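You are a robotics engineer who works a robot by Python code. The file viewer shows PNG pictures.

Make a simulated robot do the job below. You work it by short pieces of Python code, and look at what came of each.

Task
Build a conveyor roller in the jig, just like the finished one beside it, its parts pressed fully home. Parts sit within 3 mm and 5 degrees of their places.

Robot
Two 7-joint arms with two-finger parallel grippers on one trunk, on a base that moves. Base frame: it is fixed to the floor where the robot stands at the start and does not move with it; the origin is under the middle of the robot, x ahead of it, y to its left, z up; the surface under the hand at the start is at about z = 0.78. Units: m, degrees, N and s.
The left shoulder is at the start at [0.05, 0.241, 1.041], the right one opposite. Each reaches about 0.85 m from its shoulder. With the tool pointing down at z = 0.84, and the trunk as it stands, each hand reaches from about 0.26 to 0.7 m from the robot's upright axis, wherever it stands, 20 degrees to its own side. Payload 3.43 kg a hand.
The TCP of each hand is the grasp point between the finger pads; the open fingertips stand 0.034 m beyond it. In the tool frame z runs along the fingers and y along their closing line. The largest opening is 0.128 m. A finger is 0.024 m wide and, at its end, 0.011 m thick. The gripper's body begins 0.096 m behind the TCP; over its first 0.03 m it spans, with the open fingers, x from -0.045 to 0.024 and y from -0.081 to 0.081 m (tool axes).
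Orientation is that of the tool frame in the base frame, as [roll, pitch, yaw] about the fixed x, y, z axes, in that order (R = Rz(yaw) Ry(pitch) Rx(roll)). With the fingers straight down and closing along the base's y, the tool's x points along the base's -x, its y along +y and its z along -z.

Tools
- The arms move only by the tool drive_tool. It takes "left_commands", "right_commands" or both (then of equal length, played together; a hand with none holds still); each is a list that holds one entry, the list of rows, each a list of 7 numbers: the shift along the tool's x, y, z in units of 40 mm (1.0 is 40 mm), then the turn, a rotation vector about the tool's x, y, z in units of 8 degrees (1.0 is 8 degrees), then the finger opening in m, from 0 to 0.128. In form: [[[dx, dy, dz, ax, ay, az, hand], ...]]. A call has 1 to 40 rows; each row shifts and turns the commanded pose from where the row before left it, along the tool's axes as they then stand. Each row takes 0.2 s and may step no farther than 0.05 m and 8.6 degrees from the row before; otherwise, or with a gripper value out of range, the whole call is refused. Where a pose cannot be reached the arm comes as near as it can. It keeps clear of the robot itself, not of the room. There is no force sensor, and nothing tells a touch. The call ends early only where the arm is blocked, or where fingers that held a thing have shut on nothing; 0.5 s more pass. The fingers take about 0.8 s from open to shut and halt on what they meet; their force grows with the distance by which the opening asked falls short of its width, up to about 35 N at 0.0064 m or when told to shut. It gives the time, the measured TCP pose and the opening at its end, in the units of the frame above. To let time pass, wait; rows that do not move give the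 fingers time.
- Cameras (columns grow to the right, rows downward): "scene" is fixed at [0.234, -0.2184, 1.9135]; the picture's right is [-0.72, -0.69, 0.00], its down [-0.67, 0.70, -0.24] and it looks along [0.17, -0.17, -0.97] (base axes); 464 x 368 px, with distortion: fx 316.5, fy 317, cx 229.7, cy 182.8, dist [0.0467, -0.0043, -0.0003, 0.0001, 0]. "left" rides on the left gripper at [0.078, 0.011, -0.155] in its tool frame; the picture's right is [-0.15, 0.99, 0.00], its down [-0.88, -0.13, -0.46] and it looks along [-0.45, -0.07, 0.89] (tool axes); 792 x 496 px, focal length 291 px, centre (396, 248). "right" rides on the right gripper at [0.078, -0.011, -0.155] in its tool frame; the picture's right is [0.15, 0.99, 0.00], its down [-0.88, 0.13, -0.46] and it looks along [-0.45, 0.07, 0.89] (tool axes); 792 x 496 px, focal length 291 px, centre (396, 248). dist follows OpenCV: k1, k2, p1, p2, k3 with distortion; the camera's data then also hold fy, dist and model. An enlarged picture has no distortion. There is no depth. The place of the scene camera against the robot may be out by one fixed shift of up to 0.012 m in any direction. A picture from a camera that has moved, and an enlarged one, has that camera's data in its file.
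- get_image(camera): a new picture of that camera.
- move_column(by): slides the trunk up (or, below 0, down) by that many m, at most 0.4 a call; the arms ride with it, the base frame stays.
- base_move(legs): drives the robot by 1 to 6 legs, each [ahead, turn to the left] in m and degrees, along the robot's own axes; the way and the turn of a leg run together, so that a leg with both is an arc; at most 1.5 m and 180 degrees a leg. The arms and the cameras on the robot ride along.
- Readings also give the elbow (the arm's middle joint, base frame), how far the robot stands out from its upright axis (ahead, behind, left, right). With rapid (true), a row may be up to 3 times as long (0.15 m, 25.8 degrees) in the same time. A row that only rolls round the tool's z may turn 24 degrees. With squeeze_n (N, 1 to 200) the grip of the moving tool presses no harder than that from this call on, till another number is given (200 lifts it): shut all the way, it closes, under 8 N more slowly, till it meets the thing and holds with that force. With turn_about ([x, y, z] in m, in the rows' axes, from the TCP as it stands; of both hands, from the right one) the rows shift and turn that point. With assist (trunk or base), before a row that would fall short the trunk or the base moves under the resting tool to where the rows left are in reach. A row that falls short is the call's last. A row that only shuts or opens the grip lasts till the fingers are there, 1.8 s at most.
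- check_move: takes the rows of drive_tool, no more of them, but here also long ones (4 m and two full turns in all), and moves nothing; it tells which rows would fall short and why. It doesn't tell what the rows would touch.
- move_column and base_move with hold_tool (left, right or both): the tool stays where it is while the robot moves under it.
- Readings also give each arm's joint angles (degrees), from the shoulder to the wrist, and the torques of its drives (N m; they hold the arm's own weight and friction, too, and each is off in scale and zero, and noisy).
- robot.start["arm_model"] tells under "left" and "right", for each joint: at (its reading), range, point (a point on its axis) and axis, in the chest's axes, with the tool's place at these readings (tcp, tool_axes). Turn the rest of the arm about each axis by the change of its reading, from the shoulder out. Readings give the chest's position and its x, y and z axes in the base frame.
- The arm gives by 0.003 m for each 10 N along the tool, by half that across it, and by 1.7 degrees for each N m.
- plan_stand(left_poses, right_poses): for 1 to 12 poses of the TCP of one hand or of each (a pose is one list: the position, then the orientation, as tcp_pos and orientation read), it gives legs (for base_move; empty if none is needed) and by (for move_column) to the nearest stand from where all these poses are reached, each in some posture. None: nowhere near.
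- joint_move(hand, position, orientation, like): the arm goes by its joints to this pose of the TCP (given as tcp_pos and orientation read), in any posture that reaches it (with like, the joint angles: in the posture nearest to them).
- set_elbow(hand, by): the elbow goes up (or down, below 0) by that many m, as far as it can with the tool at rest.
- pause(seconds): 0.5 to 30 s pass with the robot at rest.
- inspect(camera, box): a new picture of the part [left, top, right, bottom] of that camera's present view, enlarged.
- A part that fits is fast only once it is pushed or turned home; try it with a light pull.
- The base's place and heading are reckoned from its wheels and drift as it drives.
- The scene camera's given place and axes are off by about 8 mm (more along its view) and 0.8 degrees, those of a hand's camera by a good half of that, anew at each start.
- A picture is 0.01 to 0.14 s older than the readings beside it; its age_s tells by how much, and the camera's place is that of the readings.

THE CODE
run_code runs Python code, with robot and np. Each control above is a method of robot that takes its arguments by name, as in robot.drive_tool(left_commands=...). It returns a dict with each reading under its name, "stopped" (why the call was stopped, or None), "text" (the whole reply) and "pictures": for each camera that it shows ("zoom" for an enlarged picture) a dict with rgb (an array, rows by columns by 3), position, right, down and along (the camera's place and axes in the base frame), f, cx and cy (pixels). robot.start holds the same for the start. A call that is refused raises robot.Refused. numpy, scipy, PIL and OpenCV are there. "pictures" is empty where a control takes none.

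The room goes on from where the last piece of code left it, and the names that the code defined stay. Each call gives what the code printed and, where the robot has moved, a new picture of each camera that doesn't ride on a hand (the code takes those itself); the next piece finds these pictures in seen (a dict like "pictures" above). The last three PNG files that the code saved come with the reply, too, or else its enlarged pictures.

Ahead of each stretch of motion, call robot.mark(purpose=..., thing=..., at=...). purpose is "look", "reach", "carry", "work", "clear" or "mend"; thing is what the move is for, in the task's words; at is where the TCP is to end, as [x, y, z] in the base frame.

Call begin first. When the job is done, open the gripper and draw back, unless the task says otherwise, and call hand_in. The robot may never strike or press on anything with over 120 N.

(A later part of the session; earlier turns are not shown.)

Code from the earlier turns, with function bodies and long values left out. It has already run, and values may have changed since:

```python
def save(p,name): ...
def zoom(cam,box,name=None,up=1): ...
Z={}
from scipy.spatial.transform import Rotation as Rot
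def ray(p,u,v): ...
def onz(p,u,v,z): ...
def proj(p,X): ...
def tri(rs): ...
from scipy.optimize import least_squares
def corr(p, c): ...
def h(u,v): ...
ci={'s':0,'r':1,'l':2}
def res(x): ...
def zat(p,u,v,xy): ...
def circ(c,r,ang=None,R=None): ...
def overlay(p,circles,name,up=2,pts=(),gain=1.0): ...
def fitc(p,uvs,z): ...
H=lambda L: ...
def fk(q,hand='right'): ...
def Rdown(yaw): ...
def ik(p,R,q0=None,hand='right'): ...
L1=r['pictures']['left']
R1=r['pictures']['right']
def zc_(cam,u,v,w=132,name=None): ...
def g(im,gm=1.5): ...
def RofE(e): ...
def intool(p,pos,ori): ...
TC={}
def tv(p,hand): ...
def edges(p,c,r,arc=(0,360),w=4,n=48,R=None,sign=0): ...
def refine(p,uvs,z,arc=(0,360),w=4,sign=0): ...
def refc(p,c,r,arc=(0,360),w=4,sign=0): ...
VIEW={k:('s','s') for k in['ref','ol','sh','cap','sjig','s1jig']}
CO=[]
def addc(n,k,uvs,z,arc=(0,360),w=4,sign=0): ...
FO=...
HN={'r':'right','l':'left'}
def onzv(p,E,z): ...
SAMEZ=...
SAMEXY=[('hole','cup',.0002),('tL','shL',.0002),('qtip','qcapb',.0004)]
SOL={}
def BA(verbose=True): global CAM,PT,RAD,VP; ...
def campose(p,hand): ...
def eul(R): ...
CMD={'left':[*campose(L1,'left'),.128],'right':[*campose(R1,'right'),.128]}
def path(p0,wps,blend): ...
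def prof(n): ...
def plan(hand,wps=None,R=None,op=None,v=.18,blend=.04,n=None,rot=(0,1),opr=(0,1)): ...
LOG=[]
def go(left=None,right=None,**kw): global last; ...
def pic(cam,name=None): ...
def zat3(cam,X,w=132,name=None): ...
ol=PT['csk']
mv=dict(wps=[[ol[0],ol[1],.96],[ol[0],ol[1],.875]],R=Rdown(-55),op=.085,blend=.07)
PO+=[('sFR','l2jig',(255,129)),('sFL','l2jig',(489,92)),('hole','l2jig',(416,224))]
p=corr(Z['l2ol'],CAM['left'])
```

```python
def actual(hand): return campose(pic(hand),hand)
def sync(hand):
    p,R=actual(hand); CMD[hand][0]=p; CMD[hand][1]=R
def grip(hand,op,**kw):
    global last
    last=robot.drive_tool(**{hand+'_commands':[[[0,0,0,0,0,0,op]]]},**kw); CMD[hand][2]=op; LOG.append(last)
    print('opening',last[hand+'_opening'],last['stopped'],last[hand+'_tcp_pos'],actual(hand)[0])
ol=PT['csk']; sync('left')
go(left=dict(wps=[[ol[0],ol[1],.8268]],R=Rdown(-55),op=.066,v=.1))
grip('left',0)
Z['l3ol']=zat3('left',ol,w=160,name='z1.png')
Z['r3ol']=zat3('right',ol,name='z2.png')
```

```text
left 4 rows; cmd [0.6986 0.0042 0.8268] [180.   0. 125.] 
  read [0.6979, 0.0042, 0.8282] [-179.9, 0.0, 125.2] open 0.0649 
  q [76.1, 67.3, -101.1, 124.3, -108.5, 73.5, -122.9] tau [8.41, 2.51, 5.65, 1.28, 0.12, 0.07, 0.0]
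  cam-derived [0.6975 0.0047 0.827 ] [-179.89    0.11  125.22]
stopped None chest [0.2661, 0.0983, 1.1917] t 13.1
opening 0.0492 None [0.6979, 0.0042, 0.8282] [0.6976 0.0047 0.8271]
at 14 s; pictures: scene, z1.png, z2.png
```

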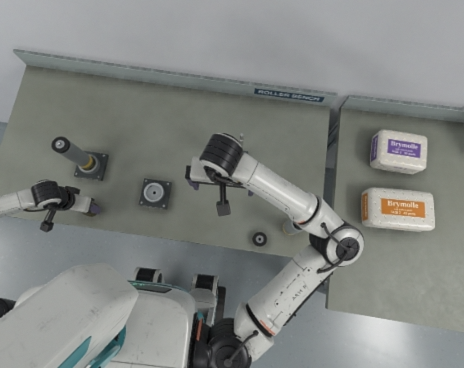

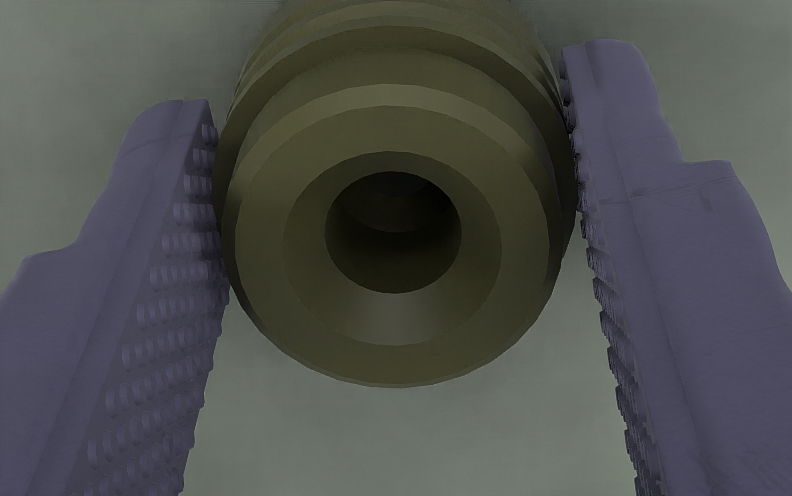

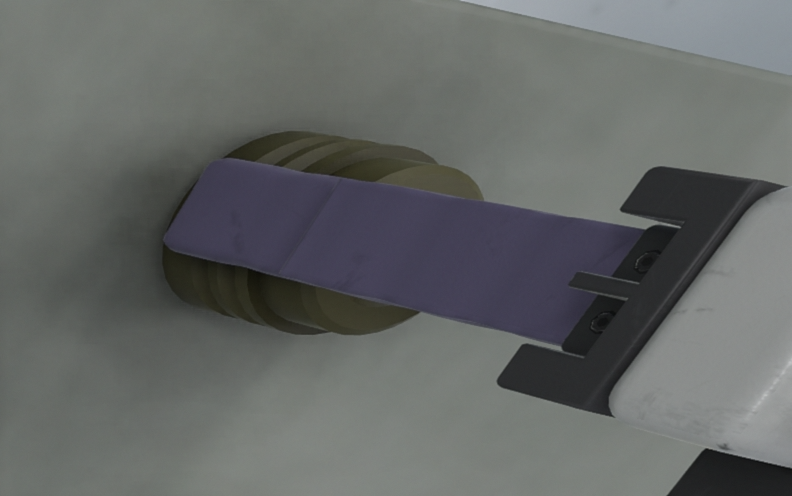

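```python
def fitr(p,E,r,z0):
    # height from the known radius
    c,r0,sd=fitc(p,E,z0); z=p['position'][2]+(z0-p['position'][2])*r/r0
    return fitc(p,E,z)
p=corr(Z['l3ol'],CAM['left']); E=refine(p,[(284,250),(392,151),(502,250),(392,346)],.823)
c,_,sd=fitr(p,E,RAD['csk'],.823); pp,RR=campose(Z['l3ol'],'left'); off=RR.T@(c-pp); print(c,sd,off,fitc(p,E,.8232))
cup=PT['cup']; sync('left'); Rt=Rdown(-55); d=Rt@off
tg=np.r_[cup[:2]-d[:2],.872]
robot.mark(purpose='carry',thing='drive head of the roller',at=[float(tg[0]),float(tg[1]),.856])
go(left=dict(wps=[[pp[0],pp[1],.90],[tg[0],tg[1],.90],tg],R=Rt,v=.16,blend=[.05,.03]))
Z['l4ol']=zat3('left',np.r_[cup[:2],.835],w=230,name='z1.png')
Z['r4ol']=zat3('right',np.r_[cup[:2],.825],name='z2.png')
```

```text
[0.6982 0.0037 0.8228] 3.131487231077479e-05 [-0.0012 -0.0001  0.0043] (array([0.6981, 0.0039, 0.8232]), np.float64(0.013852775212174588), np.float64(3.1234239998112e-05))
left 12 rows; cmd [ 0.5769 -0.1917  0.872 ] [180.   0. 125.] 
  read [0.5776, -0.1929, 0.8723] [179.9, 0.0, 125.2] open 0.0492 
  q [82.1, 24.2, -95.5, 100.8, -98.7, 82.9, -105.6] tau [12.6, -0.24, 6.65, 0.28, 0.01, -0.07, 0.03]
  cam-derived [ 0.579  -0.1922  0.8715] [179.88  -0.03 125.17]
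stopped None chest [0.2653, 0.098, 1.1896] t 16.9
at 17 s; pictures: scene, z1.png, z2.png
```

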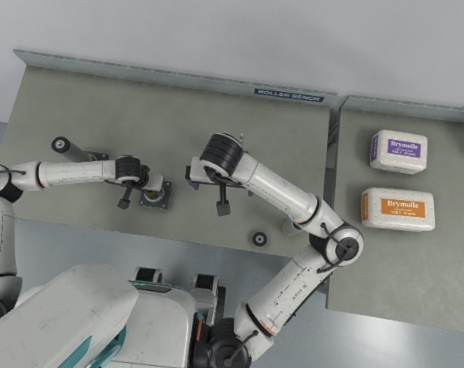

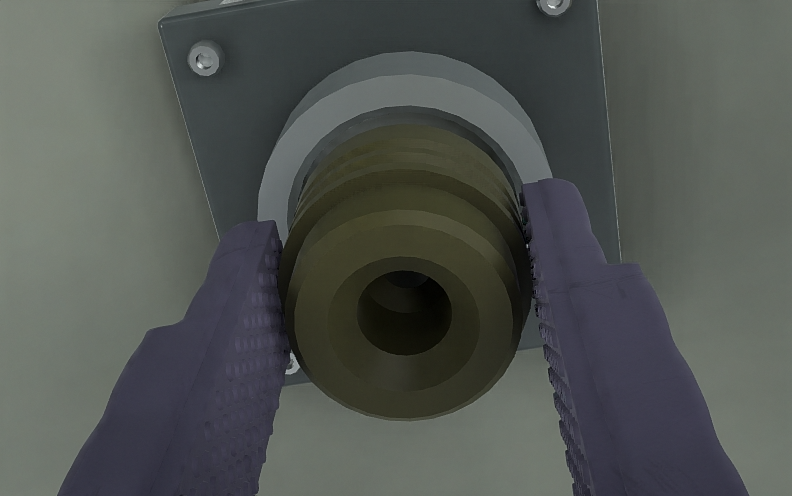

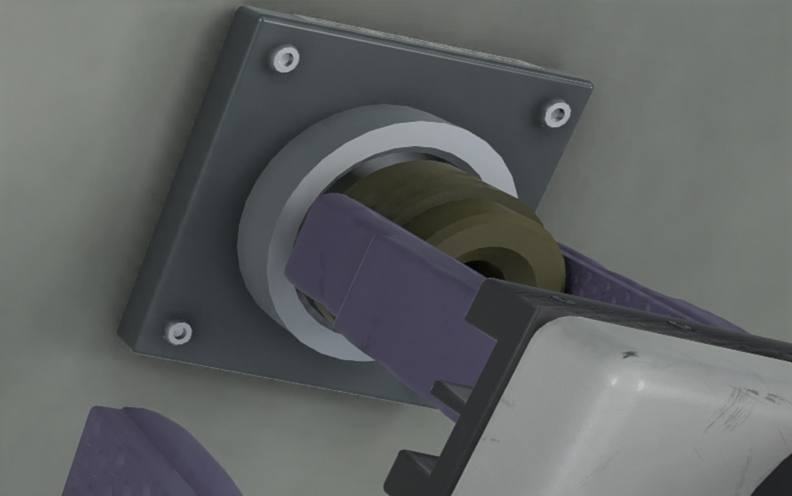

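```python
def fitcr(p,E,z,r):
    Q=onzv(p,np.array(E,float),z)[:,:2]; c0=fitc(p,E,z)[0][:2]
    s=least_squares(lambda c:np.linalg.norm(Q-c,axis=1)-r,c0); return np.r_[s.x,z],np.std(s.fun)
p=corr(Z['l4ol'],CAM['left']); pp,RR=campose(Z['l4ol'],'left')
E=refine(p,[(328,325),(404,257),(480,325),(404,391)],.867); c=fitc(p,E,(pp+RR@off)[2]); print('head',c,pp+RR@off)
E=refine(p,[(259,205),(300,118),(408,75),(500,104),(548,172)],.8184,arc=(55,200)); print('cup',fitc(p,E,.8184),fitcr(p,E,.8184,.034),cup)
print(onz(p,204,61,.7999),PT['sFR'])
p=corr(Z['r4ol'],CAM['right']); print(onz(p,285,58,.7999),onz(p,557,113,.7999),PT['sFL'])
overlay(p,[(np.r_[c[0][:2],c[0][2]],.0139),(np.r_[c[0][:2],c[0][2]-.044],.025),(cup,.034)],'z1.png',up=1.5,gain=1.4)
```

```text
head (array([ 0.5796, -0.1932,  0.8672]), np.float64(0.013862021648612917), np.float64(2.1300204312460724e-05)) [ 0.5796 -0.1933  0.8672]
cup (array([ 0.5794, -0.193 ,  0.8184]), np.float64(0.03385126622094964), np.float64(5.5838212333136116e-05)) (array([ 0.5795, -0.1932,  0.8184]), np.float64(6.61026944691305e-05)) [ 0.5775 -0.1928  0.8184]
[ 0.5237 -0.1847  0.7999] [ 0.5214 -0.1843  0.7999]
[ 0.5219 -0.1841  0.7999] [ 0.5865 -0.1365  0.7999] [ 0.586  -0.1368  0.7999]
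at 17 s; pictures: z1.png
```

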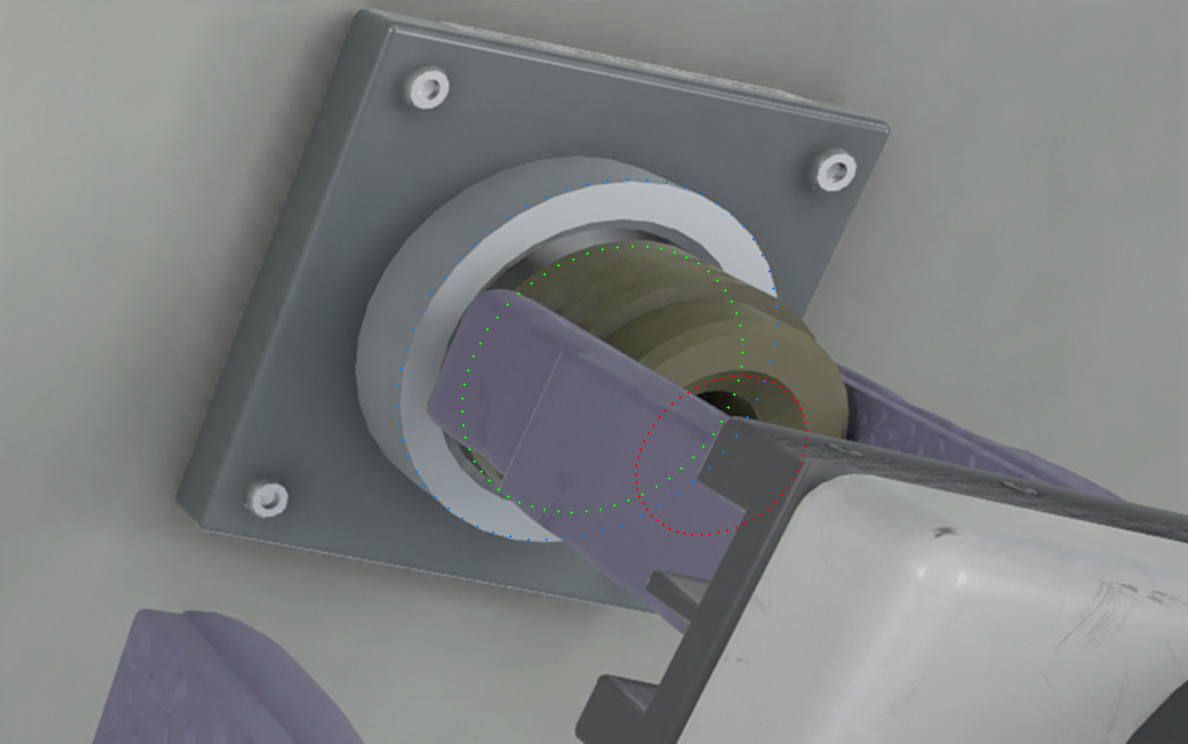

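```python
def rel(hand,d,**kw): return go(**{hand:dict(wps=[CMD[hand][0]+np.array(d)],**kw)})
rel('left',[0,0,-.020],v=.03)
Z['l5ol']=zat3('left',np.r_[cup[:2],.82],w=230,name='z1.png')
Z['r5ol']=zat3('right',np.r_[cup[:2],.825],name='z2.png')
p=corr(Z['l5ol'],CAM['left']); pp,RR=campose(Z['l5ol'],'left')
E=refc(p,pp+RR@off,.0139,w=8); print('head',fitr(p,E,.01387,.85),pp+RR@off)
E=refc(p,cup,.034,arc=(55,200),w=9); print('cup',fitc(p,E,.8184),fitr(p,E,.03385,.8184))
```

```text
left 6 rows; cmd [ 0.5769 -0.1917  0.852 ] [180.   0. 125.] 
  read [0.5779, -0.1925, 0.8578] [-179.9, 0.0, 125.1] open 0.0492 
  q [80.7, 24.0, -96.4, 99.9, -100.2, 81.5, -106.1] tau [7.88, -0.13, 3.47, -0.34, -0.32, -0.79, -0.01]
  cam-derived [ 0.5778 -0.1911  0.8575] [-179.93    0.    125.24]
stopped None chest [0.2645, 0.0993, 1.19] t 18.2
head (array([ 0.5784, -0.1921,  0.8534]), np.float64(0.01386999999997921), np.float64(3.1774528167065453e-05)) [ 0.5784 -0.1922  0.8532]
cup (array([ 0.578 , -0.192 ,  0.8184]), np.float64(0.03382492368363445), np.float64(4.094268709065846e-05)) (array([ 0.578 , -0.1921,  0.8183]), np.float64(0.033849999999992074), np.float64(4.097304020495218e-05))
at 18 s; pictures: scene, z1.png, z2.png
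```

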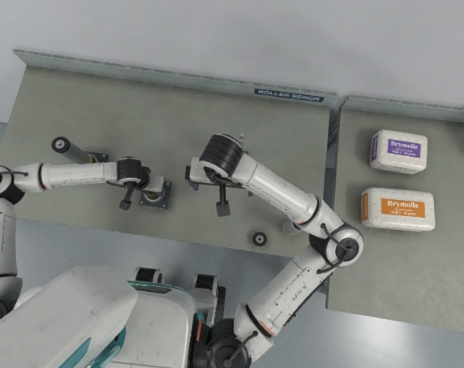

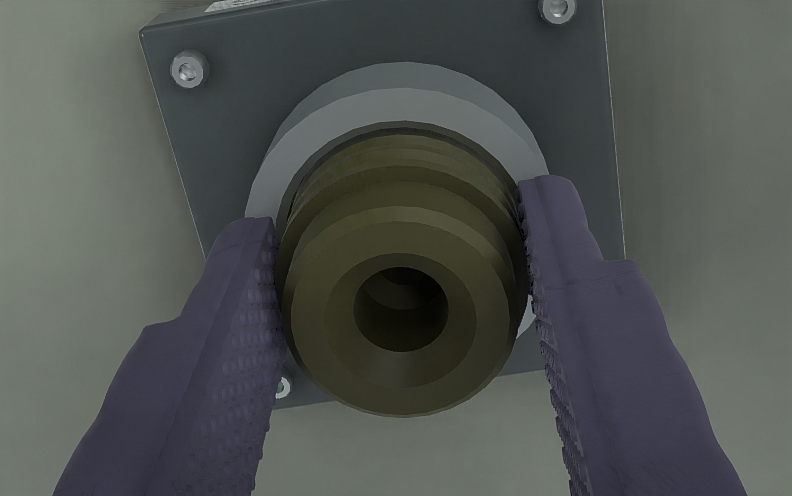

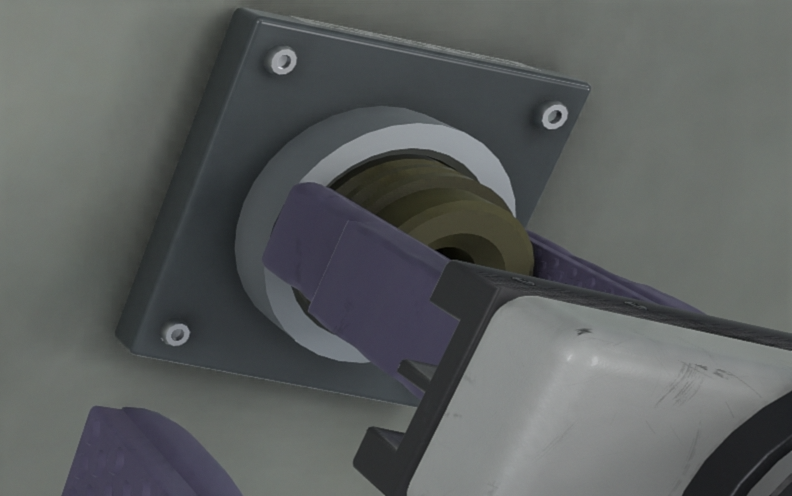

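```python
def fitz(p,E,xy,r,z0):
    s=least_squares(lambda z:np.linalg.norm(onzv(p,np.array(E,float),z[0])[:,:2]-xy,axis=1)-r,[z0],loss='soft_l1',f_scale=.0002); return round(s.x[0],4),round(np.std(s.fun),5)
q=(PT['qFL']+PT['qBR'])/2; print(q)
p=corr(Z['r1ref'],CAM['right']+VP['r1'])
print('sample cup',fitz(p,[(301,320),(340,240),(440,183)],q[:2],.034,.82))
print('sample tube bottom',fitz(p,[(381,345),(400,297),(450,256),(505,240)],q[:2],.025,.84))
print('band low',fitz(p,[(402,355),(430,297),(530,253)],q[:2],.025,.84),'high',fitz(p,[(441,385),(475,317),(570,276)],q[:2],.025,.85))
p=corr(Z['r1reft'],CAM['right']+VP['r1'])
print('sample tube top',fitz(p,[(526,330),(570,258),(650,209),(730,192)],PT['qcapb'][:2],.025,1.0))
p=corr(Z['l5ol'],CAM['left']); xy=np.array([.5784,-.1921])
print('my shoulder',fitz(p,[(405,165),(340,181),(470,185)],xy,.025,.84))
p=corr(Z['r1ol'],CAM['right']+VP['r1']); xy=PT['csk'][:2]
print('head: bottom',fitz(p,[(232,280),(280,184),(360,150)],xy,.025,.78),'shoulder',fitz(p,[(316,305),(350,222),(450,163)],xy,.025,.81),'top',PT['csk'][2])
p=corr(Z['r5ol'],CAM['right']); print(onz(p,282,60,.7999),PT['sFR'])
overlay(p,[(np.r_[cup[:2],.8384],.025),(np.r_[cup[:2],.8524],.0139),(cup,.034)],'z1.png',up=1.5,gain=1.6)
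```

```text
[ 0.8199 -0.1011  0.7998]
sample cup (np.float64(0.8188), np.float64(0.00052))
sample tube bottom (np.float64(0.8387), np.float64(0.00017))
band low (np.float64(0.8462), np.float64(0.00024)) high (np.float64(0.8606), np.float64(0.00018))
sample tube top (np.float64(0.9981), np.float64(0.0002))
my shoulder (np.float64(0.8394), np.float64(0.0002))
head: bottom (np.float64(0.7792), np.float64(0.00024)) shoulder (np.float64(0.8083), np.float64(0.0002)) top 0.8232314688512773
[ 0.5217 -0.1846  0.7999] [ 0.5214 -0.1843  0.7999]
at 18 s; pictures: z1.png
```

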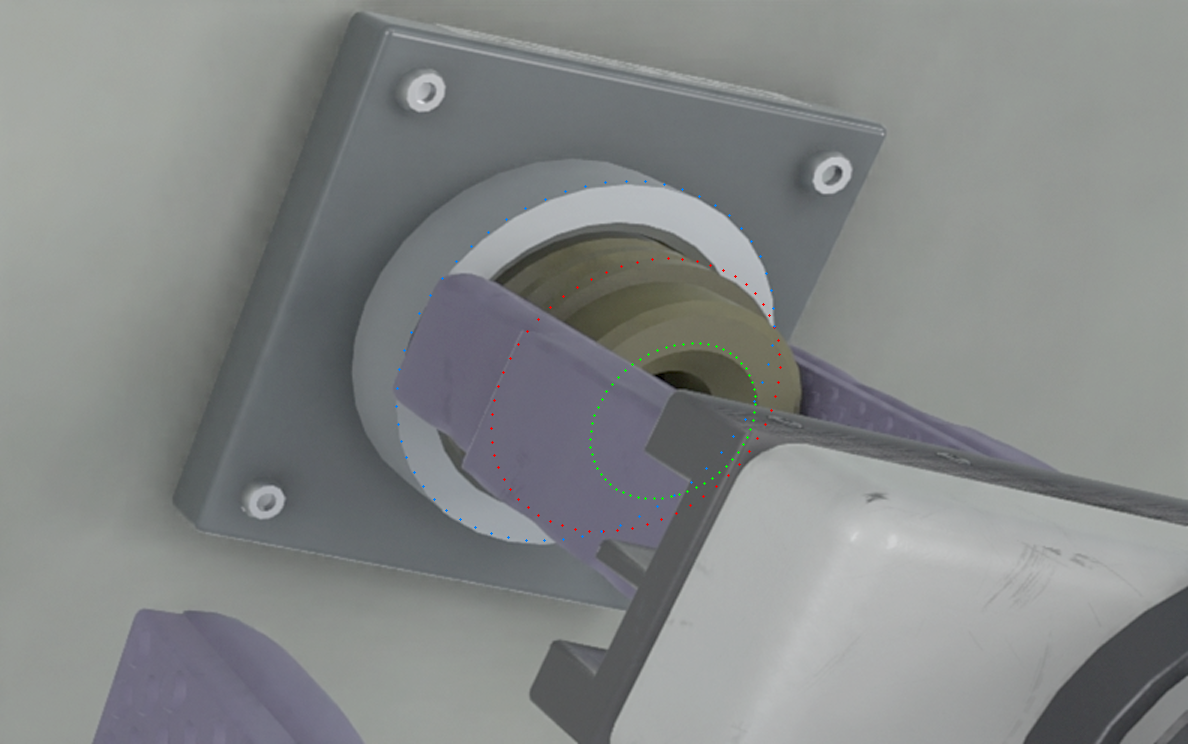

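```python
park=[0.70,0.06,1.12]
sL=(PT['shL']+PT['pL'])/2
robot.mark(purpose='clear',thing='drive head of the roller',at=park)
rel('left',[0,0,.005],op=.072,n=3,opr=(0,0.01))
pl=CMD['left'][0]
ml=dict(wps=[[pl[0],pl[1],.96],park],R=Rdown(-30),blend=.06)
mr=dict(wps=[[sL[0],sL[1],1.11],[sL[0],sL[1],1.06]],R=Rdown(-52),op=.05,blend=.05)
go(left=ml,right=mr,check=True)
assert last['left_opening']>.065
robot.mark(purpose='reach',thing='long shaft',at=[float(sL[0]),float(sL[1]),.955])
go(left=ml,right=mr)
pic('left','l.png'); pic('right','r.png')
Z['r6sh']=zat3('right',np.r_[sL[:2],.95],w=240,name='z1.png')
```

```text
left 3 rows; cmd [ 0.5769 -0.1917  0.857 ] [180.   0. 125.] 
  read [0.5777, -0.1925, 0.8564] [179.6, 0.0, 125.3] open 0.0724 
  q [80.7, 23.7, -96.6, 99.8, -100.3, 81.8, -105.8] tau [13.29, -0.16, 6.6, 0.86, 0.05, 0.14, 0.07]
  cam-derived [ 0.5778 -0.1907  0.8558] [179.53  -0.06 125.18]
stopped None chest [0.2648, 0.0986, 1.1905] t 19.1
every row is in reach
left 14 rows; cmd [0.7  0.06 1.12] [180.   0. 150.] 
  read [0.6991, 0.0577, 1.12] [179.7, 0.1, 149.7] open 0.0724 
  q [108.1, 74.9, -73.1, 126.9, -64.0, 114.0, -100.4] tau [6.1, -2.42, 4.81, -2.46, 0.09, 0.13, 0.07]
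  cam-derived [0.7004 0.0593 1.1202] [179.68  -0.06 149.68]
right 14 rows; cmd [ 0.458  -0.5022  1.06  ] [180.   0. 128.] 
  read [0.4572, -0.5045, 1.0578] [-179.8, 0.1, 128.0] open 0.0512 
  q [102.1, 27.1, -92.7, 59.0, -82.4, 98.0, -147.4] tau [10.75, 0.47, 6.19, -0.87, -0.01, -0.3, 0.1]
  cam-derived [ 0.4555 -0.5031  1.0578] [-179.75    0.03  127.91]
stopped None chest [0.2665, 0.098, 1.1911] t 22.3
at 22 s; pictures: scene, l.png, r.png, z1.png
```

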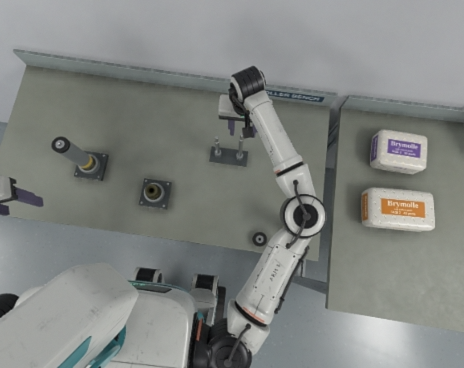

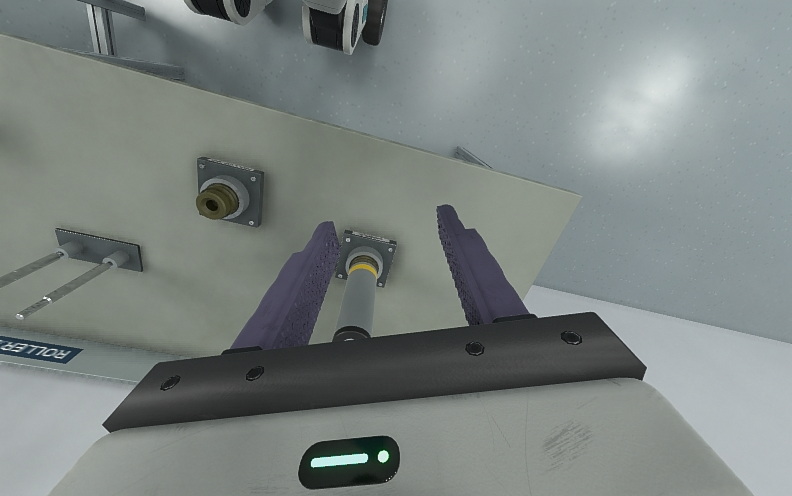

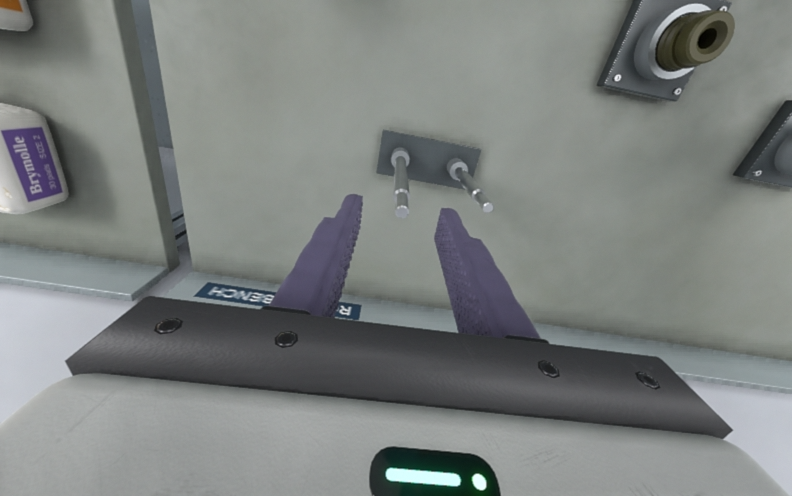

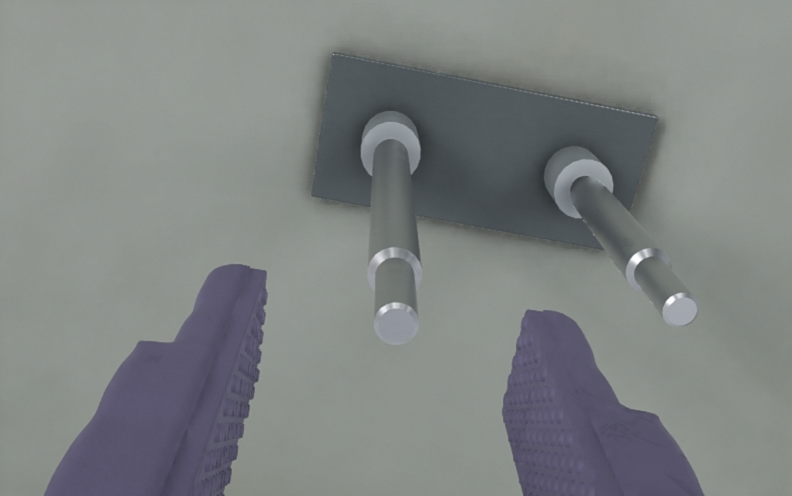

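```python
Z['l6jig']=zat3('left',np.r_[cup[:2],.83],name='z1.png')
Z['r6jig']=zc_('right',665,52,w=165,name='z2.png')
Z['l6sh']=zc_('left',80,275,w=165,name='z3.png')
```

```text
at 22 s; pictures: z1.png, z2.png, z3.png
```

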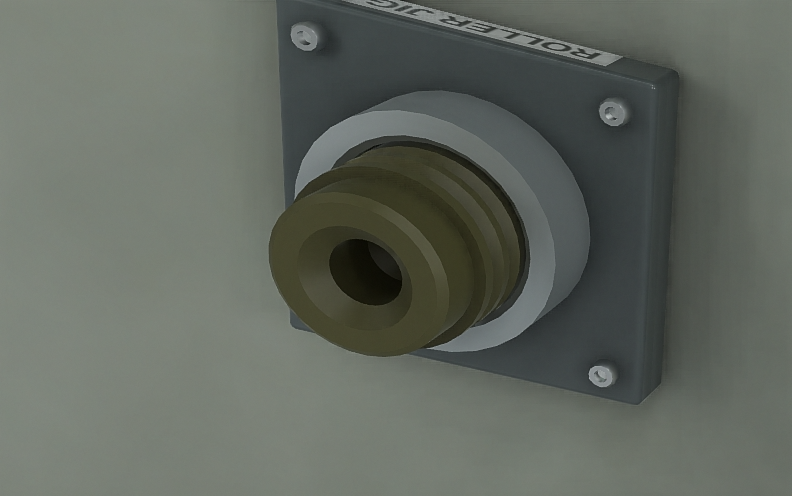

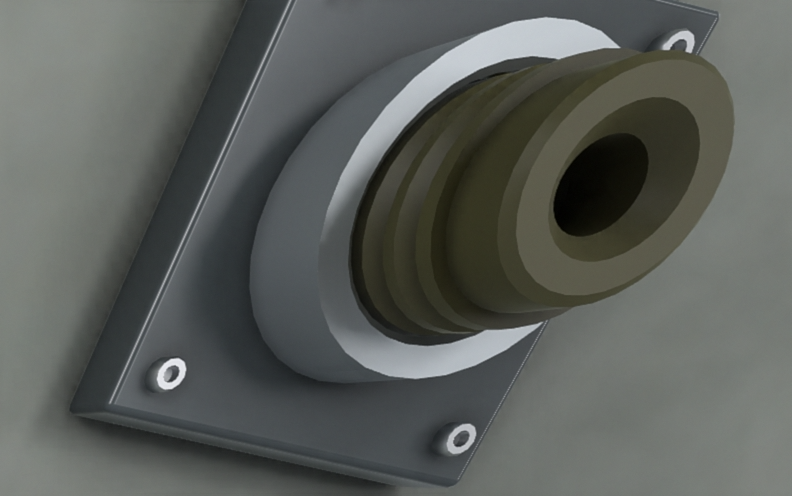

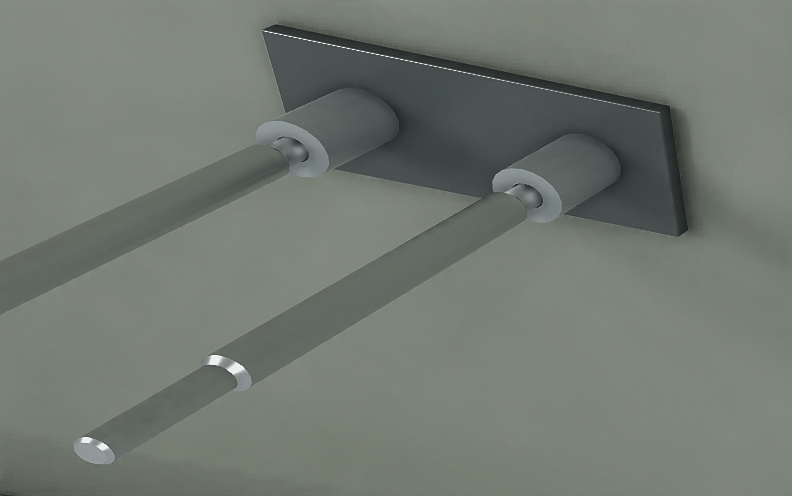

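```python
import inspect as _i
def BA(verbose=True):
    global CAM,PT,RAD,VP
    pn=sorted({o[0] for o in PO}|{o[0] for o in CO}); cn=sorted({o[0] for o in CO})
    ks=sorted({o[1] for o in PO}|{o[1] for o in CO})
    vn=sorted({VIEW[k][1] for k in ks}-{'s'})
    x0=[]
    for n in pn:
        if n in SOL: x0.append(SOL[n]); continue
        rs=[ray(Z[k],*uv) for m,k,uv in PO if m==n]+[ray(Z[k],*E.mean(0)) for m,k,E in CO if m==n]
        x0.append(tri(rs)[0] if len(rs)>1 else rs[0][0]+rs[0][1]*(1.0-rs[0][0][2])/rs[0][1][2])
    def unpack(x):
        i=18; C=x[:18].reshape(3,6); B=x[i:i+3]; i+=3; F=x[i:i+3]; i+=3
        V=dict(zip(vn,x[i:i+6*len(vn)].reshape(-1,6))); i+=6*len(vn)
        Rr=dict(zip(cn,x[i:i+len(cn)])); i+=len(cn)
        return C,B,F,V,Rr,dict(zip(pn,x[i:].reshape(-1,3)))
    def res(x):
        C,B,F,V,Rr,Pp=unpack(x); cam={}; pose={}
        for k in ks:
            c,v=VIEW[k]
            if v not in pose:
                q=corr(Z[k],C[ci[c]]+(V[v] if v in V else 0))
                if v in('r0','l0'):
                    Rz=Rot.from_euler('z',B[2]).as_matrix()
                    for kk in('position','right','down','along'): q[kk]=Rz@q[kk]
                    q['position']=q['position']+[B[0],B[1],0]
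                pose[v]={kk:q[kk] for kk in('position','right','down','along')}
            cam[k]={**Z[k],**pose[v]}
        r=[]
        for n,k,uv in PO: r.append((proj(cam[k],Pp[n])-uv)/(0.6 if VIEW[k][0]=='s' else 1.2))
        for n,k,E in CO: r.append((np.linalg.norm(onzv(cam[k],E,Pp[n][2])-Pp[n],axis=1)-Rr[n])/(.0008 if VIEW[k][0]=='s' else .0005))
        for c,k,uv,(sx,sy) in FO:
            r.append((proj(corr(tv(Z[k],HN[c]),C[ci[c]]),[sx*(.012+F[0]),sy*(.064+F[1]),.034+F[2]])-uv)/2.5)
        r+=[F/np.array([.001,.0005,.0007]),C[0,:3]/.008,C[0,3:]/.01,C[1,:3]/.004,C[1,3:]/.005,C[2,:3]/.004,C[2,3:]/.005,B/np.array([.01,.01,.02])]
        for v in V.values(): r+=[v[:3]/.0008,v[3:]/.001]
        r.append([(Pp[a][2]-Pp[b][2])/.0003 for a,b in SAMEZ])
        for a,b,sg in SAMEXY: r.append((Pp[a][:2]-Pp[b][:2])/sg)
        return np.concatenate(r)
    s=least_squares(res,np.r_[np.zeros(24+6*len(vn)),np.full(len(cn),.02),np.concatenate(x0)],loss='soft_l1',f_scale=2,x_scale=.01)
    C,B,F,VP,RAD,PT=unpack(s.x); CAM={'scene':C[0],'right':C[1],'left':C[2]}; SOL.update(PT)
    print('cost',s.cost,len(s.fun),'\n',C,'\nB',B,'F',F)
    if verbose:
        for v in VP: print(v,VP[v])
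        for n in pn: print(n,PT[n],round(RAD[n],5) if n in RAD else '')
VIEW.update({'l6jig':('l','l6'),'l6sh':('l','l6'),'r6jig':('r','r6'),'r6sh':('r','r6'),'l4ol':('l','l4'),'l5ol':('l','l5')})
PO+=[('sFR','l6jig',(304,37)),('sFL','l6jig',(612,113)),('sBL','l6jig',(600,376)),('sBR','r6jig',(171,373)),('sBL','r6jig',(461,438)),
('FR','l6sh',(262,31)),('FL','l6sh',(660,112)),('BL','l6sh',(679,236)),('pL','l6sh',(292,149)),('pS','l6sh',(527,195)),('shS','l6sh',(229,373)),('tS','l6sh',(91,453)),
('FR','r6sh',(332,55)),('FL','r6sh',(658,118)),('BR','r6sh',(311,196)),('pL','r6sh',(391,151)),('pS','r6sh',(584,189)),('shL','r6sh',(395,273)),('tL','r6sh',(396,326)),('shS','r6sh',(648,269)),('tS','r6sh',(681,311)),
('sFR','l4ol',(204,61)),('sFR','l5ol',(187,71)),('sFL','l5ol',(558,9))]
addc('cup','l4ol',[(259,205),(300,118),(408,75),(500,104),(548,172)],.8184,arc=(55,200))
CO.append(('cup','l5ol',refc(corr(Z['l5ol'],CAM['left']),cup,.034,arc=(55,200),w=9)))
addc('hd','l6jig',[(297,265),(340,226),(412,292),(370,330)],.853)
addc('hd','r6jig',[(548,220),(660,97),(699,140),(590,261)],.853)
BA()
```

```text
cup l4ol 43 (array([ 0.5749, -0.1989,  0.8184]), np.float64(0.033410268538380465), np.float64(4.5116456648605586e-05))
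hd l6jig 45 (array([ 0.5768, -0.2002,  0.853 ]), np.float64(0.0139082986018003), np.float64(5.083410405510888e-05))
hd r6jig 45 (array([ 0.5786, -0.1809,  0.853 ]), np.float64(0.014179356393438983), np.float64(3.985038930810574e-05))
cost 54.433971811328156 1234 
 [[-0.0019  0.0065  0.0036 -0.0077  0.003  -0.0104]
 [-0.0026  0.0026  0.0078 -0.0067 -0.0007 -0.0061]
 [ 0.0054 -0.0034 -0.0045 -0.0045  0.0057  0.0053]] 
B [-0.0014 -0.0007  0.0061] F [-0.0003  0.0002 -0.0001]
l0 [-0.0001 -0.0003  0.0001  0.0001  0.0009  0.0002]
l1 [ 0.0003 -0.0001  0.0002 -0.0002 -0.0002  0.0004]
l2 [ 0.0008  0.0002 -0.0001  0.      0.0002  0.0001]
l4 [-0.001  -0.0009 -0.0006  0.0003 -0.0004 -0.    ]
l5 [-0.0002  0.0004 -0.0002 -0.0001 -0.     -0.0002]
l6 [-0.0002  0.0002 -0.0003 -0.0003 -0.0005  0.0003]
r0 [ 0.      0.      0.0004 -0.0002 -0.      0.0004]
r1 [-0.0007 -0.0004  0.0004  0.0001  0.0003 -0.0004]
r6 [ 0.0007  0.0009 -0.     -0.0002 -0.0003 -0.0003]
BL [ 0.5647 -0.4628  0.783 ] 
BR [ 0.4527 -0.5457  0.783 ] 
FL [ 0.5296 -0.4152  0.7829] 
FR [ 0.4175 -0.4978  0.783 ] 
capb [ 0.2008 -0.3379  0.7996] 0.01304
csk [0.6995 0.0043 0.8226] 0.01391
cup [ 0.5781 -0.1929  0.8176] 0.03401
hd [ 0.5784 -0.1933  0.8524] 0.01393
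hole [ 0.578  -0.1928  0.8076] 
pL [ 0.4584 -0.5034  0.8121] 
pS [ 0.523  -0.4562  0.8121] 
qBR [ 0.8127 -0.1572  0.7991] 
qFL [ 0.8295 -0.0452  0.7991] 
qFR [ 0.7651 -0.0929  0.799 ] 
qcapb [ 0.8215 -0.1012  1.0076] 0.01302
qtip [ 0.8215 -0.1016  1.019 ] 
sBL [ 0.6341 -0.2015  0.7991] 
sBR [ 0.5695 -0.249   0.7992] 
sFL [ 0.5867 -0.137   0.7992] 
sFR [ 0.522  -0.1844  0.7991] 
shL [ 0.4587 -0.503   0.9714] 
shS [ 0.5235 -0.4565  0.9204] 
tL [ 0.4587 -0.503   1.0102] 
tS [ 0.5235 -0.4566  0.9576] 
tubet [ 0.1515 -0.443   0.9377] 0.02502
at 22 s; pictures: none, as the robot has not moved
```

```python
def truepose(p,hand,v):
    return campose(corr(p,v),hand)
pp,RR=truepose(Z['r6sh'],'right',VP['r6']); print(pp,eul(RR))
CMD['right'][0]=pp
sL=PT['shL']
go(right=dict(wps=[[sL[0],sL[1],.955]],op=.03,v=.13))
grip('right',0)
Z['r7sh']=zat3('right',np.r_[sL[:2],.95],w=300,name='z1.png')
```

```text
[ 0.4565 -0.5032  1.0583] [-179.7312    0.0441  127.9119]
right 7 rows; cmd [ 0.4587 -0.503   0.955 ] [180.   0. 128.] 
  read [0.4603, -0.5038, 0.9561] [179.9, -0.2, 128.0] open 0.03 
  q [92.4, 28.1, -94.8, 61.9, -86.3, 87.9, -146.1] tau [11.24, 1.14, 6.45, -0.67, 0.05, -0.26, 0.08]
  cam-derived [ 0.4614 -0.503   0.9558] [179.99  -0.13 127.99]
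stopped None chest [0.2665, 0.098, 1.1911] t 24.0
opening 0.0134 None [0.46, -0.504, 0.9562] [ 0.461  -0.5043  0.9548]
at 25 s; pictures: scene, z1.png
```

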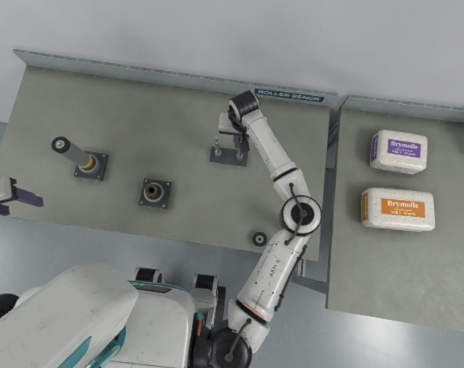

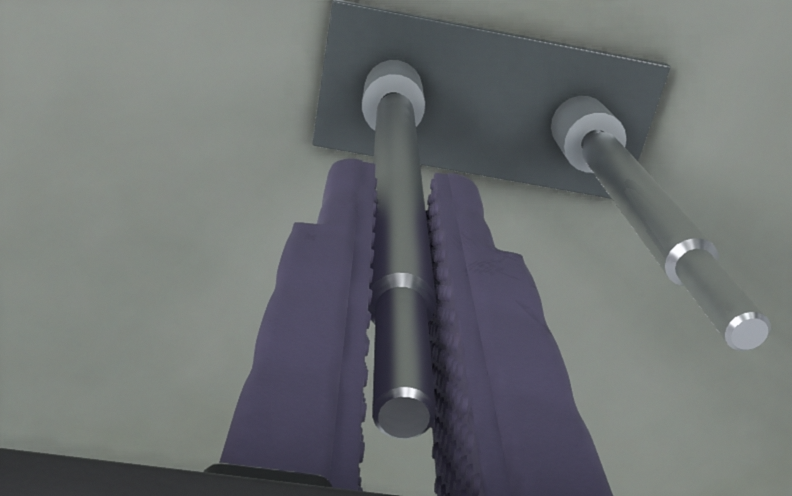

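```python
hd=(PT['hd']+PT['cup'])/2
CMD['right'][0]=np.array([.4603,-.5040,.9555]); p0=CMD['right'][0]
robot.mark(purpose='carry',thing='long shaft',at=[float(hd[0]),float(hd[1]),.966])
tg=np.array([hd[0]+.001,hd[1]-.001,1.034])
mv=dict(wps=[[p0[0],p0[1],1.055],[tg[0],tg[1],1.055],tg],v=.15,blend=[.045,.02])
go(right=mv)
Z['r8sh']=zat3('right',np.r_[hd[:2],.87],name='z1.png')
Z['l8sh']=zat3('left',np.r_[hd[:2],.85],name='z2.png')
Z['l8sh2']=zat3('left',np.r_[hd[:2],.97],w=300,name='z3.png')
```

```text
right 17 rows; cmd [ 0.5793 -0.1941  1.034 ] [180.   0. 128.] 
  read [0.5766, -0.1918, 1.0329] [179.9, -0.2, 128.0] open 0.0134 
  q [103.2, 1.3, -91.5, 81.7, -76.6, 90.8, -99.3] tau [9.93, 3.39, 8.24, -1.45, 0.05, -0.26, 0.01]
  cam-derived [ 0.5759 -0.1926  1.034 ] [-179.93   -0.11  128.06]
stopped None chest [0.2664, 0.0976, 1.1898] t 28.7
at 29 s; pictures: scene, z1.png, z2.png, z3.png
```

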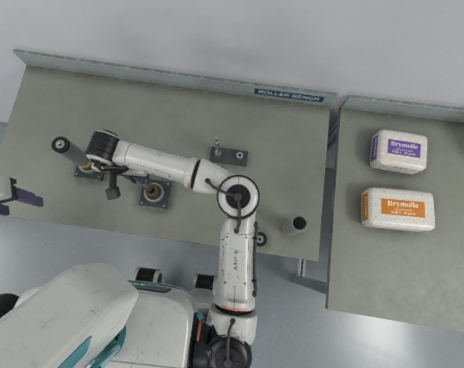

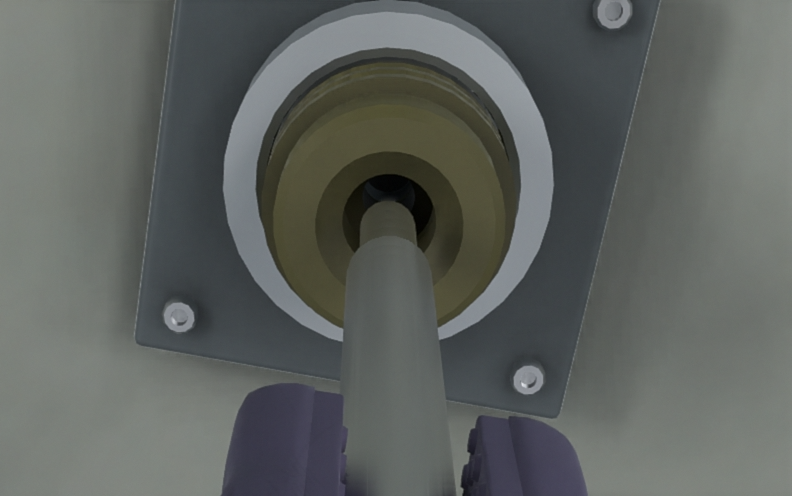

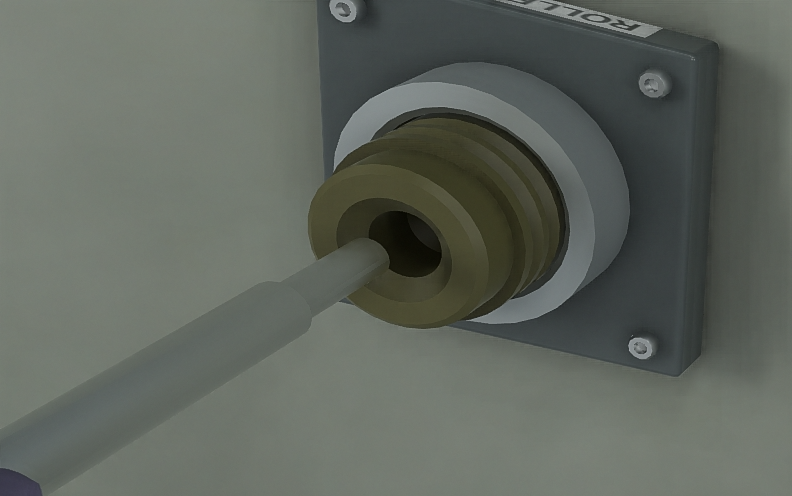

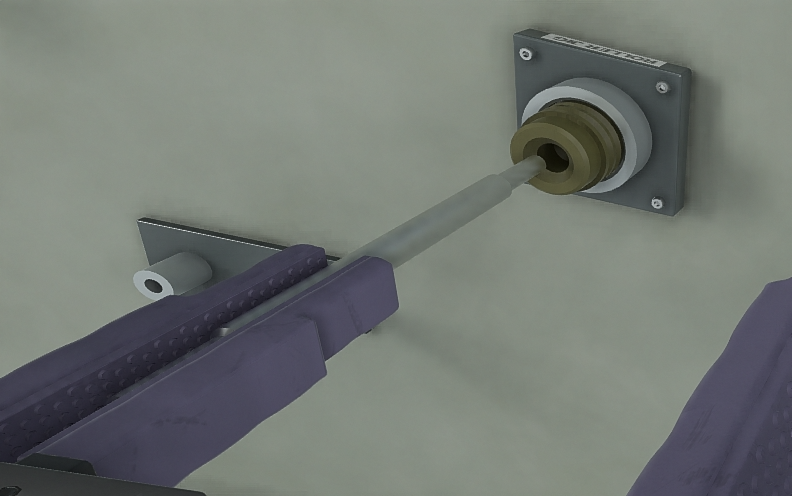

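```python
def locate(p,hand,pts=(),cs=()):
    def f(v):
        q=corr(p,CAM[hand]+v); r=[v[:3]/.001,v[3:]/.001]
        for n,uv in pts: r.append((proj(q,PT[n])-uv)/1.)
        for n,E in cs: r.append((np.linalg.norm(onzv(q,E,PT[n][2])-PT[n],axis=1)-RAD[n])/.0004)
        return np.concatenate(r)
    s=least_squares(f,np.zeros(6),x_scale=.001); print(hand,'view',s.x,round(s.cost,2)); return s.x
vr=locate(Z['r8sh'],'right',[('sBR',(179,317)),('sBL',(528,380)),('sFL',(613,11))])
vl=locate(Z['l8sh'],'left',[('sFR',(343,9)),('sFL',(652,85)),('sBL',(640,348))])
pr_=corr(Z['r8sh'],CAM['right']+vr); pl_=corr(Z['l8sh'],CAM['left']+vl)
tip=tri([ray(pr_,388,228),ray(pl_,367,257)]); shl=tri([ray(pr_,388,279),ray(pl_,279,308)])
pp,RR=truepose(Z['r8sh'],'right',vr)
print(tip,shl,pp,PT['hd'],PT['cup'])
overlay(pr_,[(tip[0],.005),(shl[0],.007),(PT['hd'],.0139)],'z1.png',up=1.5)
overlay(pl_,[(tip[0],.005),(shl[0],.007),(PT['hd'],.0139)],'z2.png',up=1.5,gain=1.3)
```

```text
right view [ 0.0012 -0.0003 -0.      0.0002  0.0003  0.0004] 1.46
left view [-0.0004  0.     -0.0001  0.0001 -0.0001 -0.0001] 0.3
(array([ 0.5766, -0.1917,  0.8633]), [0.00016004657571660328, 0.00016004657571651957]) (array([ 0.5766, -0.192 ,  0.8984]), [5.3227847329674636e-05, 5.322784732969721e-05]) [ 0.5765 -0.1914  1.0339] [ 0.5784 -0.1933  0.8524] [ 0.5781 -0.1929  0.8176]
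at 29 s; pictures: z1.png, z2.png
```

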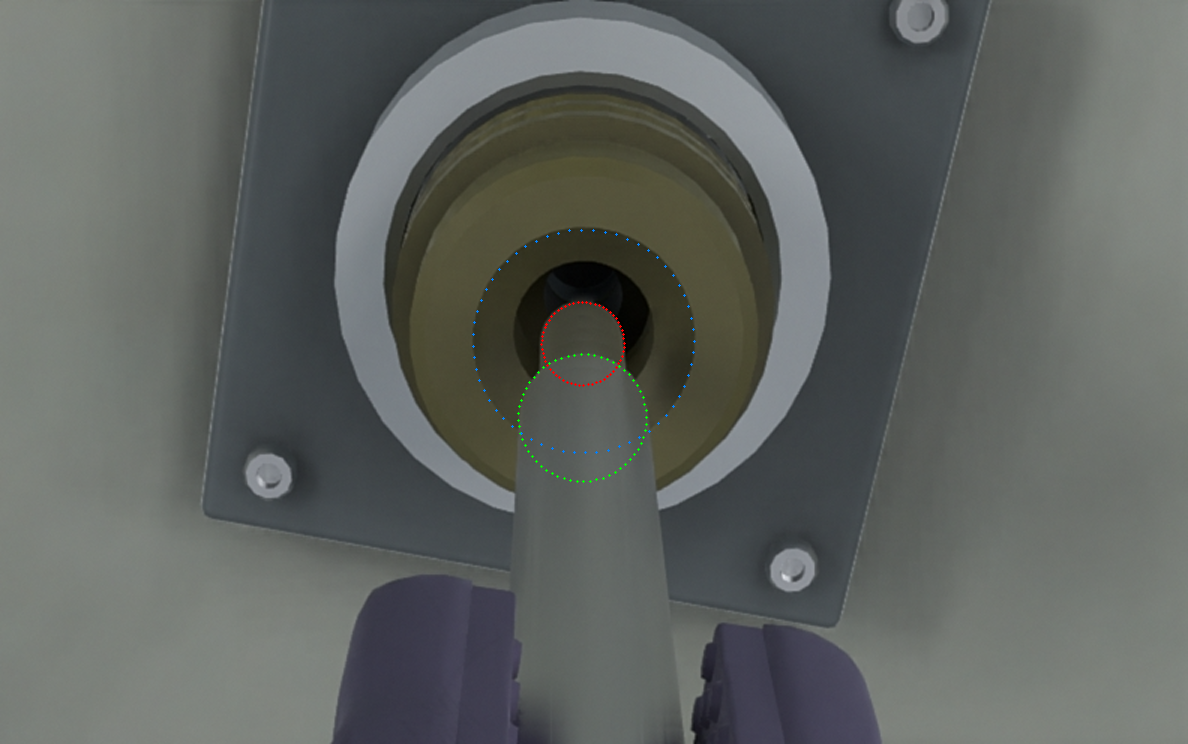

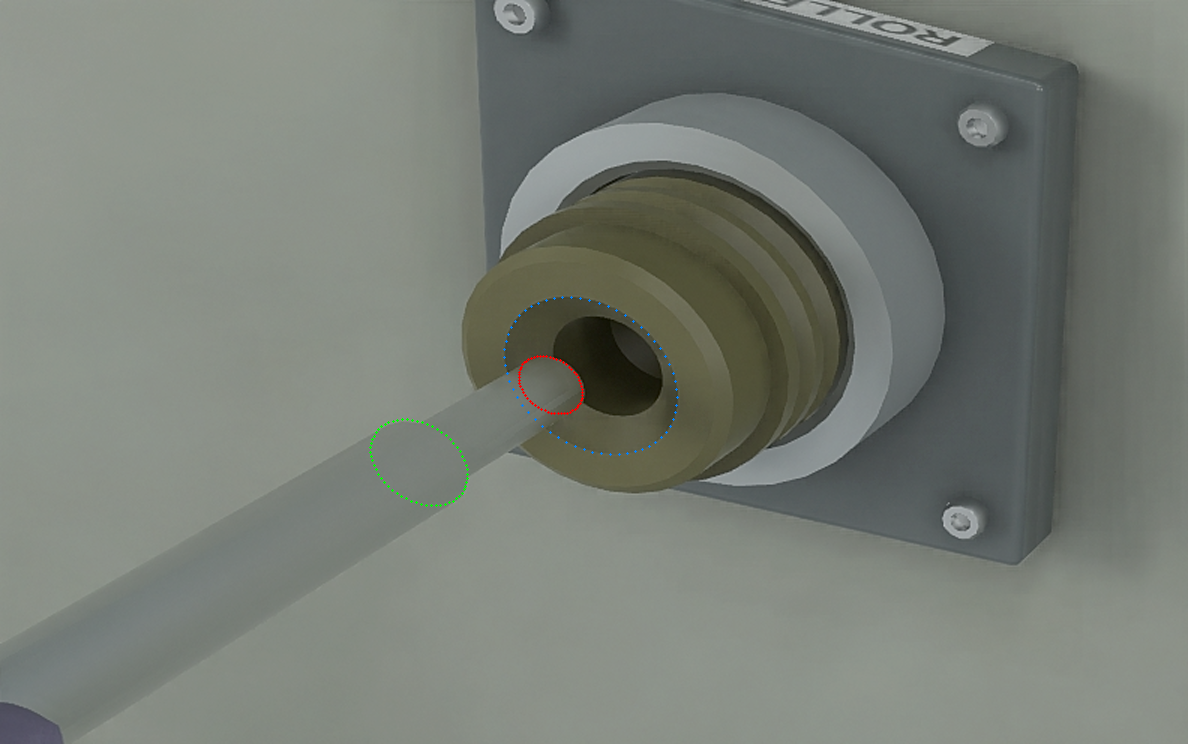

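```python
c0=CMD['right'][0].copy()
robot.mark(purpose='work',thing='long shaft',at=[.5783,-.1932,.965])
go(right=dict(wps=[c0+[.0017,-.0015,-.012],c0+[.0017,-.0015,-.042]],v=.05,blend=.005))
Z['r9sh']=zat3('right',np.r_[hd[:2],.87],name='z1.png')
Z['l9sh']=zat3('left',np.r_[hd[:2],.85],name='z2.png')
```

```text
right 7 rows; cmd [ 0.581  -0.1956  0.992 ] [180.   0. 128.] 
  read [0.5794, -0.1941, 0.9925] [179.9, -0.3, 128.1] open 0.0134 
  q [99.3, 1.3, -94.3, 82.1, -79.8, 87.2, -99.5] tau [9.9, 2.56, 7.96, -1.95, -0.56, -0.12, -0.03]
  cam-derived [ 0.5793 -0.194   0.9919] [179.94  -0.36 128.07]
stopped None chest [0.2663, 0.0977, 1.1898] t 30.5
at 30 s; pictures: scene, z1.png, z2.png
```

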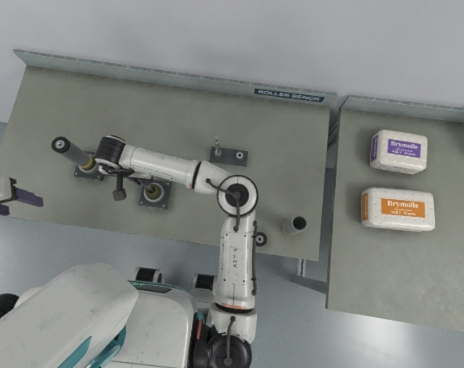

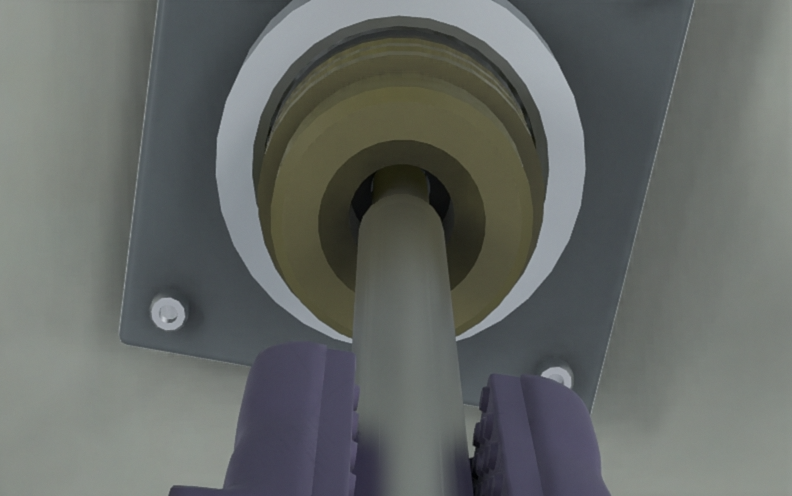

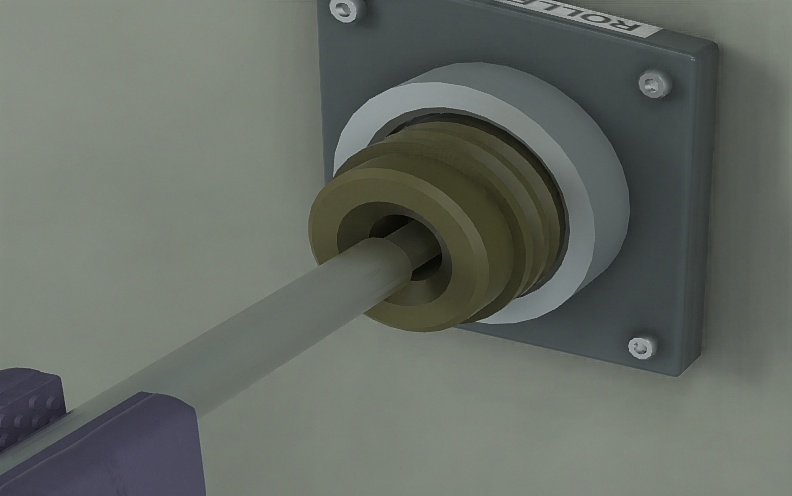

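```python
c0=CMD['right'][0].copy()
go(right=dict(wps=[c0+[-.0013,.0009,-.008],c0+[-.0015,.001,-.033]],v=.04,blend=.004))
Z['r10sh']=zat3('right',np.r_[hd[:2],.94],w=300,name='z1.png')
Z['l10sh']=zat3('left',np.r_[hd[:2],.93],w=240,name='z2.png')
```

```text
right 7 rows; cmd [ 0.5795 -0.1946  0.959 ] [180.   0. 128.] 
  read [0.5794, -0.1927, 0.967] [-180.0, 0.2, 128.0] open 0.0134 
  q [97.1, 1.0, -96.2, 83.0, -82.3, 85.0, -98.4] tau [5.49, -0.18, 2.67, -1.21, -0.2, -0.92, 0.03]
  cam-derived [ 0.5798 -0.1922  0.9677] [-179.89    0.21  128.01]
stopped None chest [0.2647, 0.0984, 1.1911] t 31.9
at 32 s; pictures: scene, z1.png, z2.png
```

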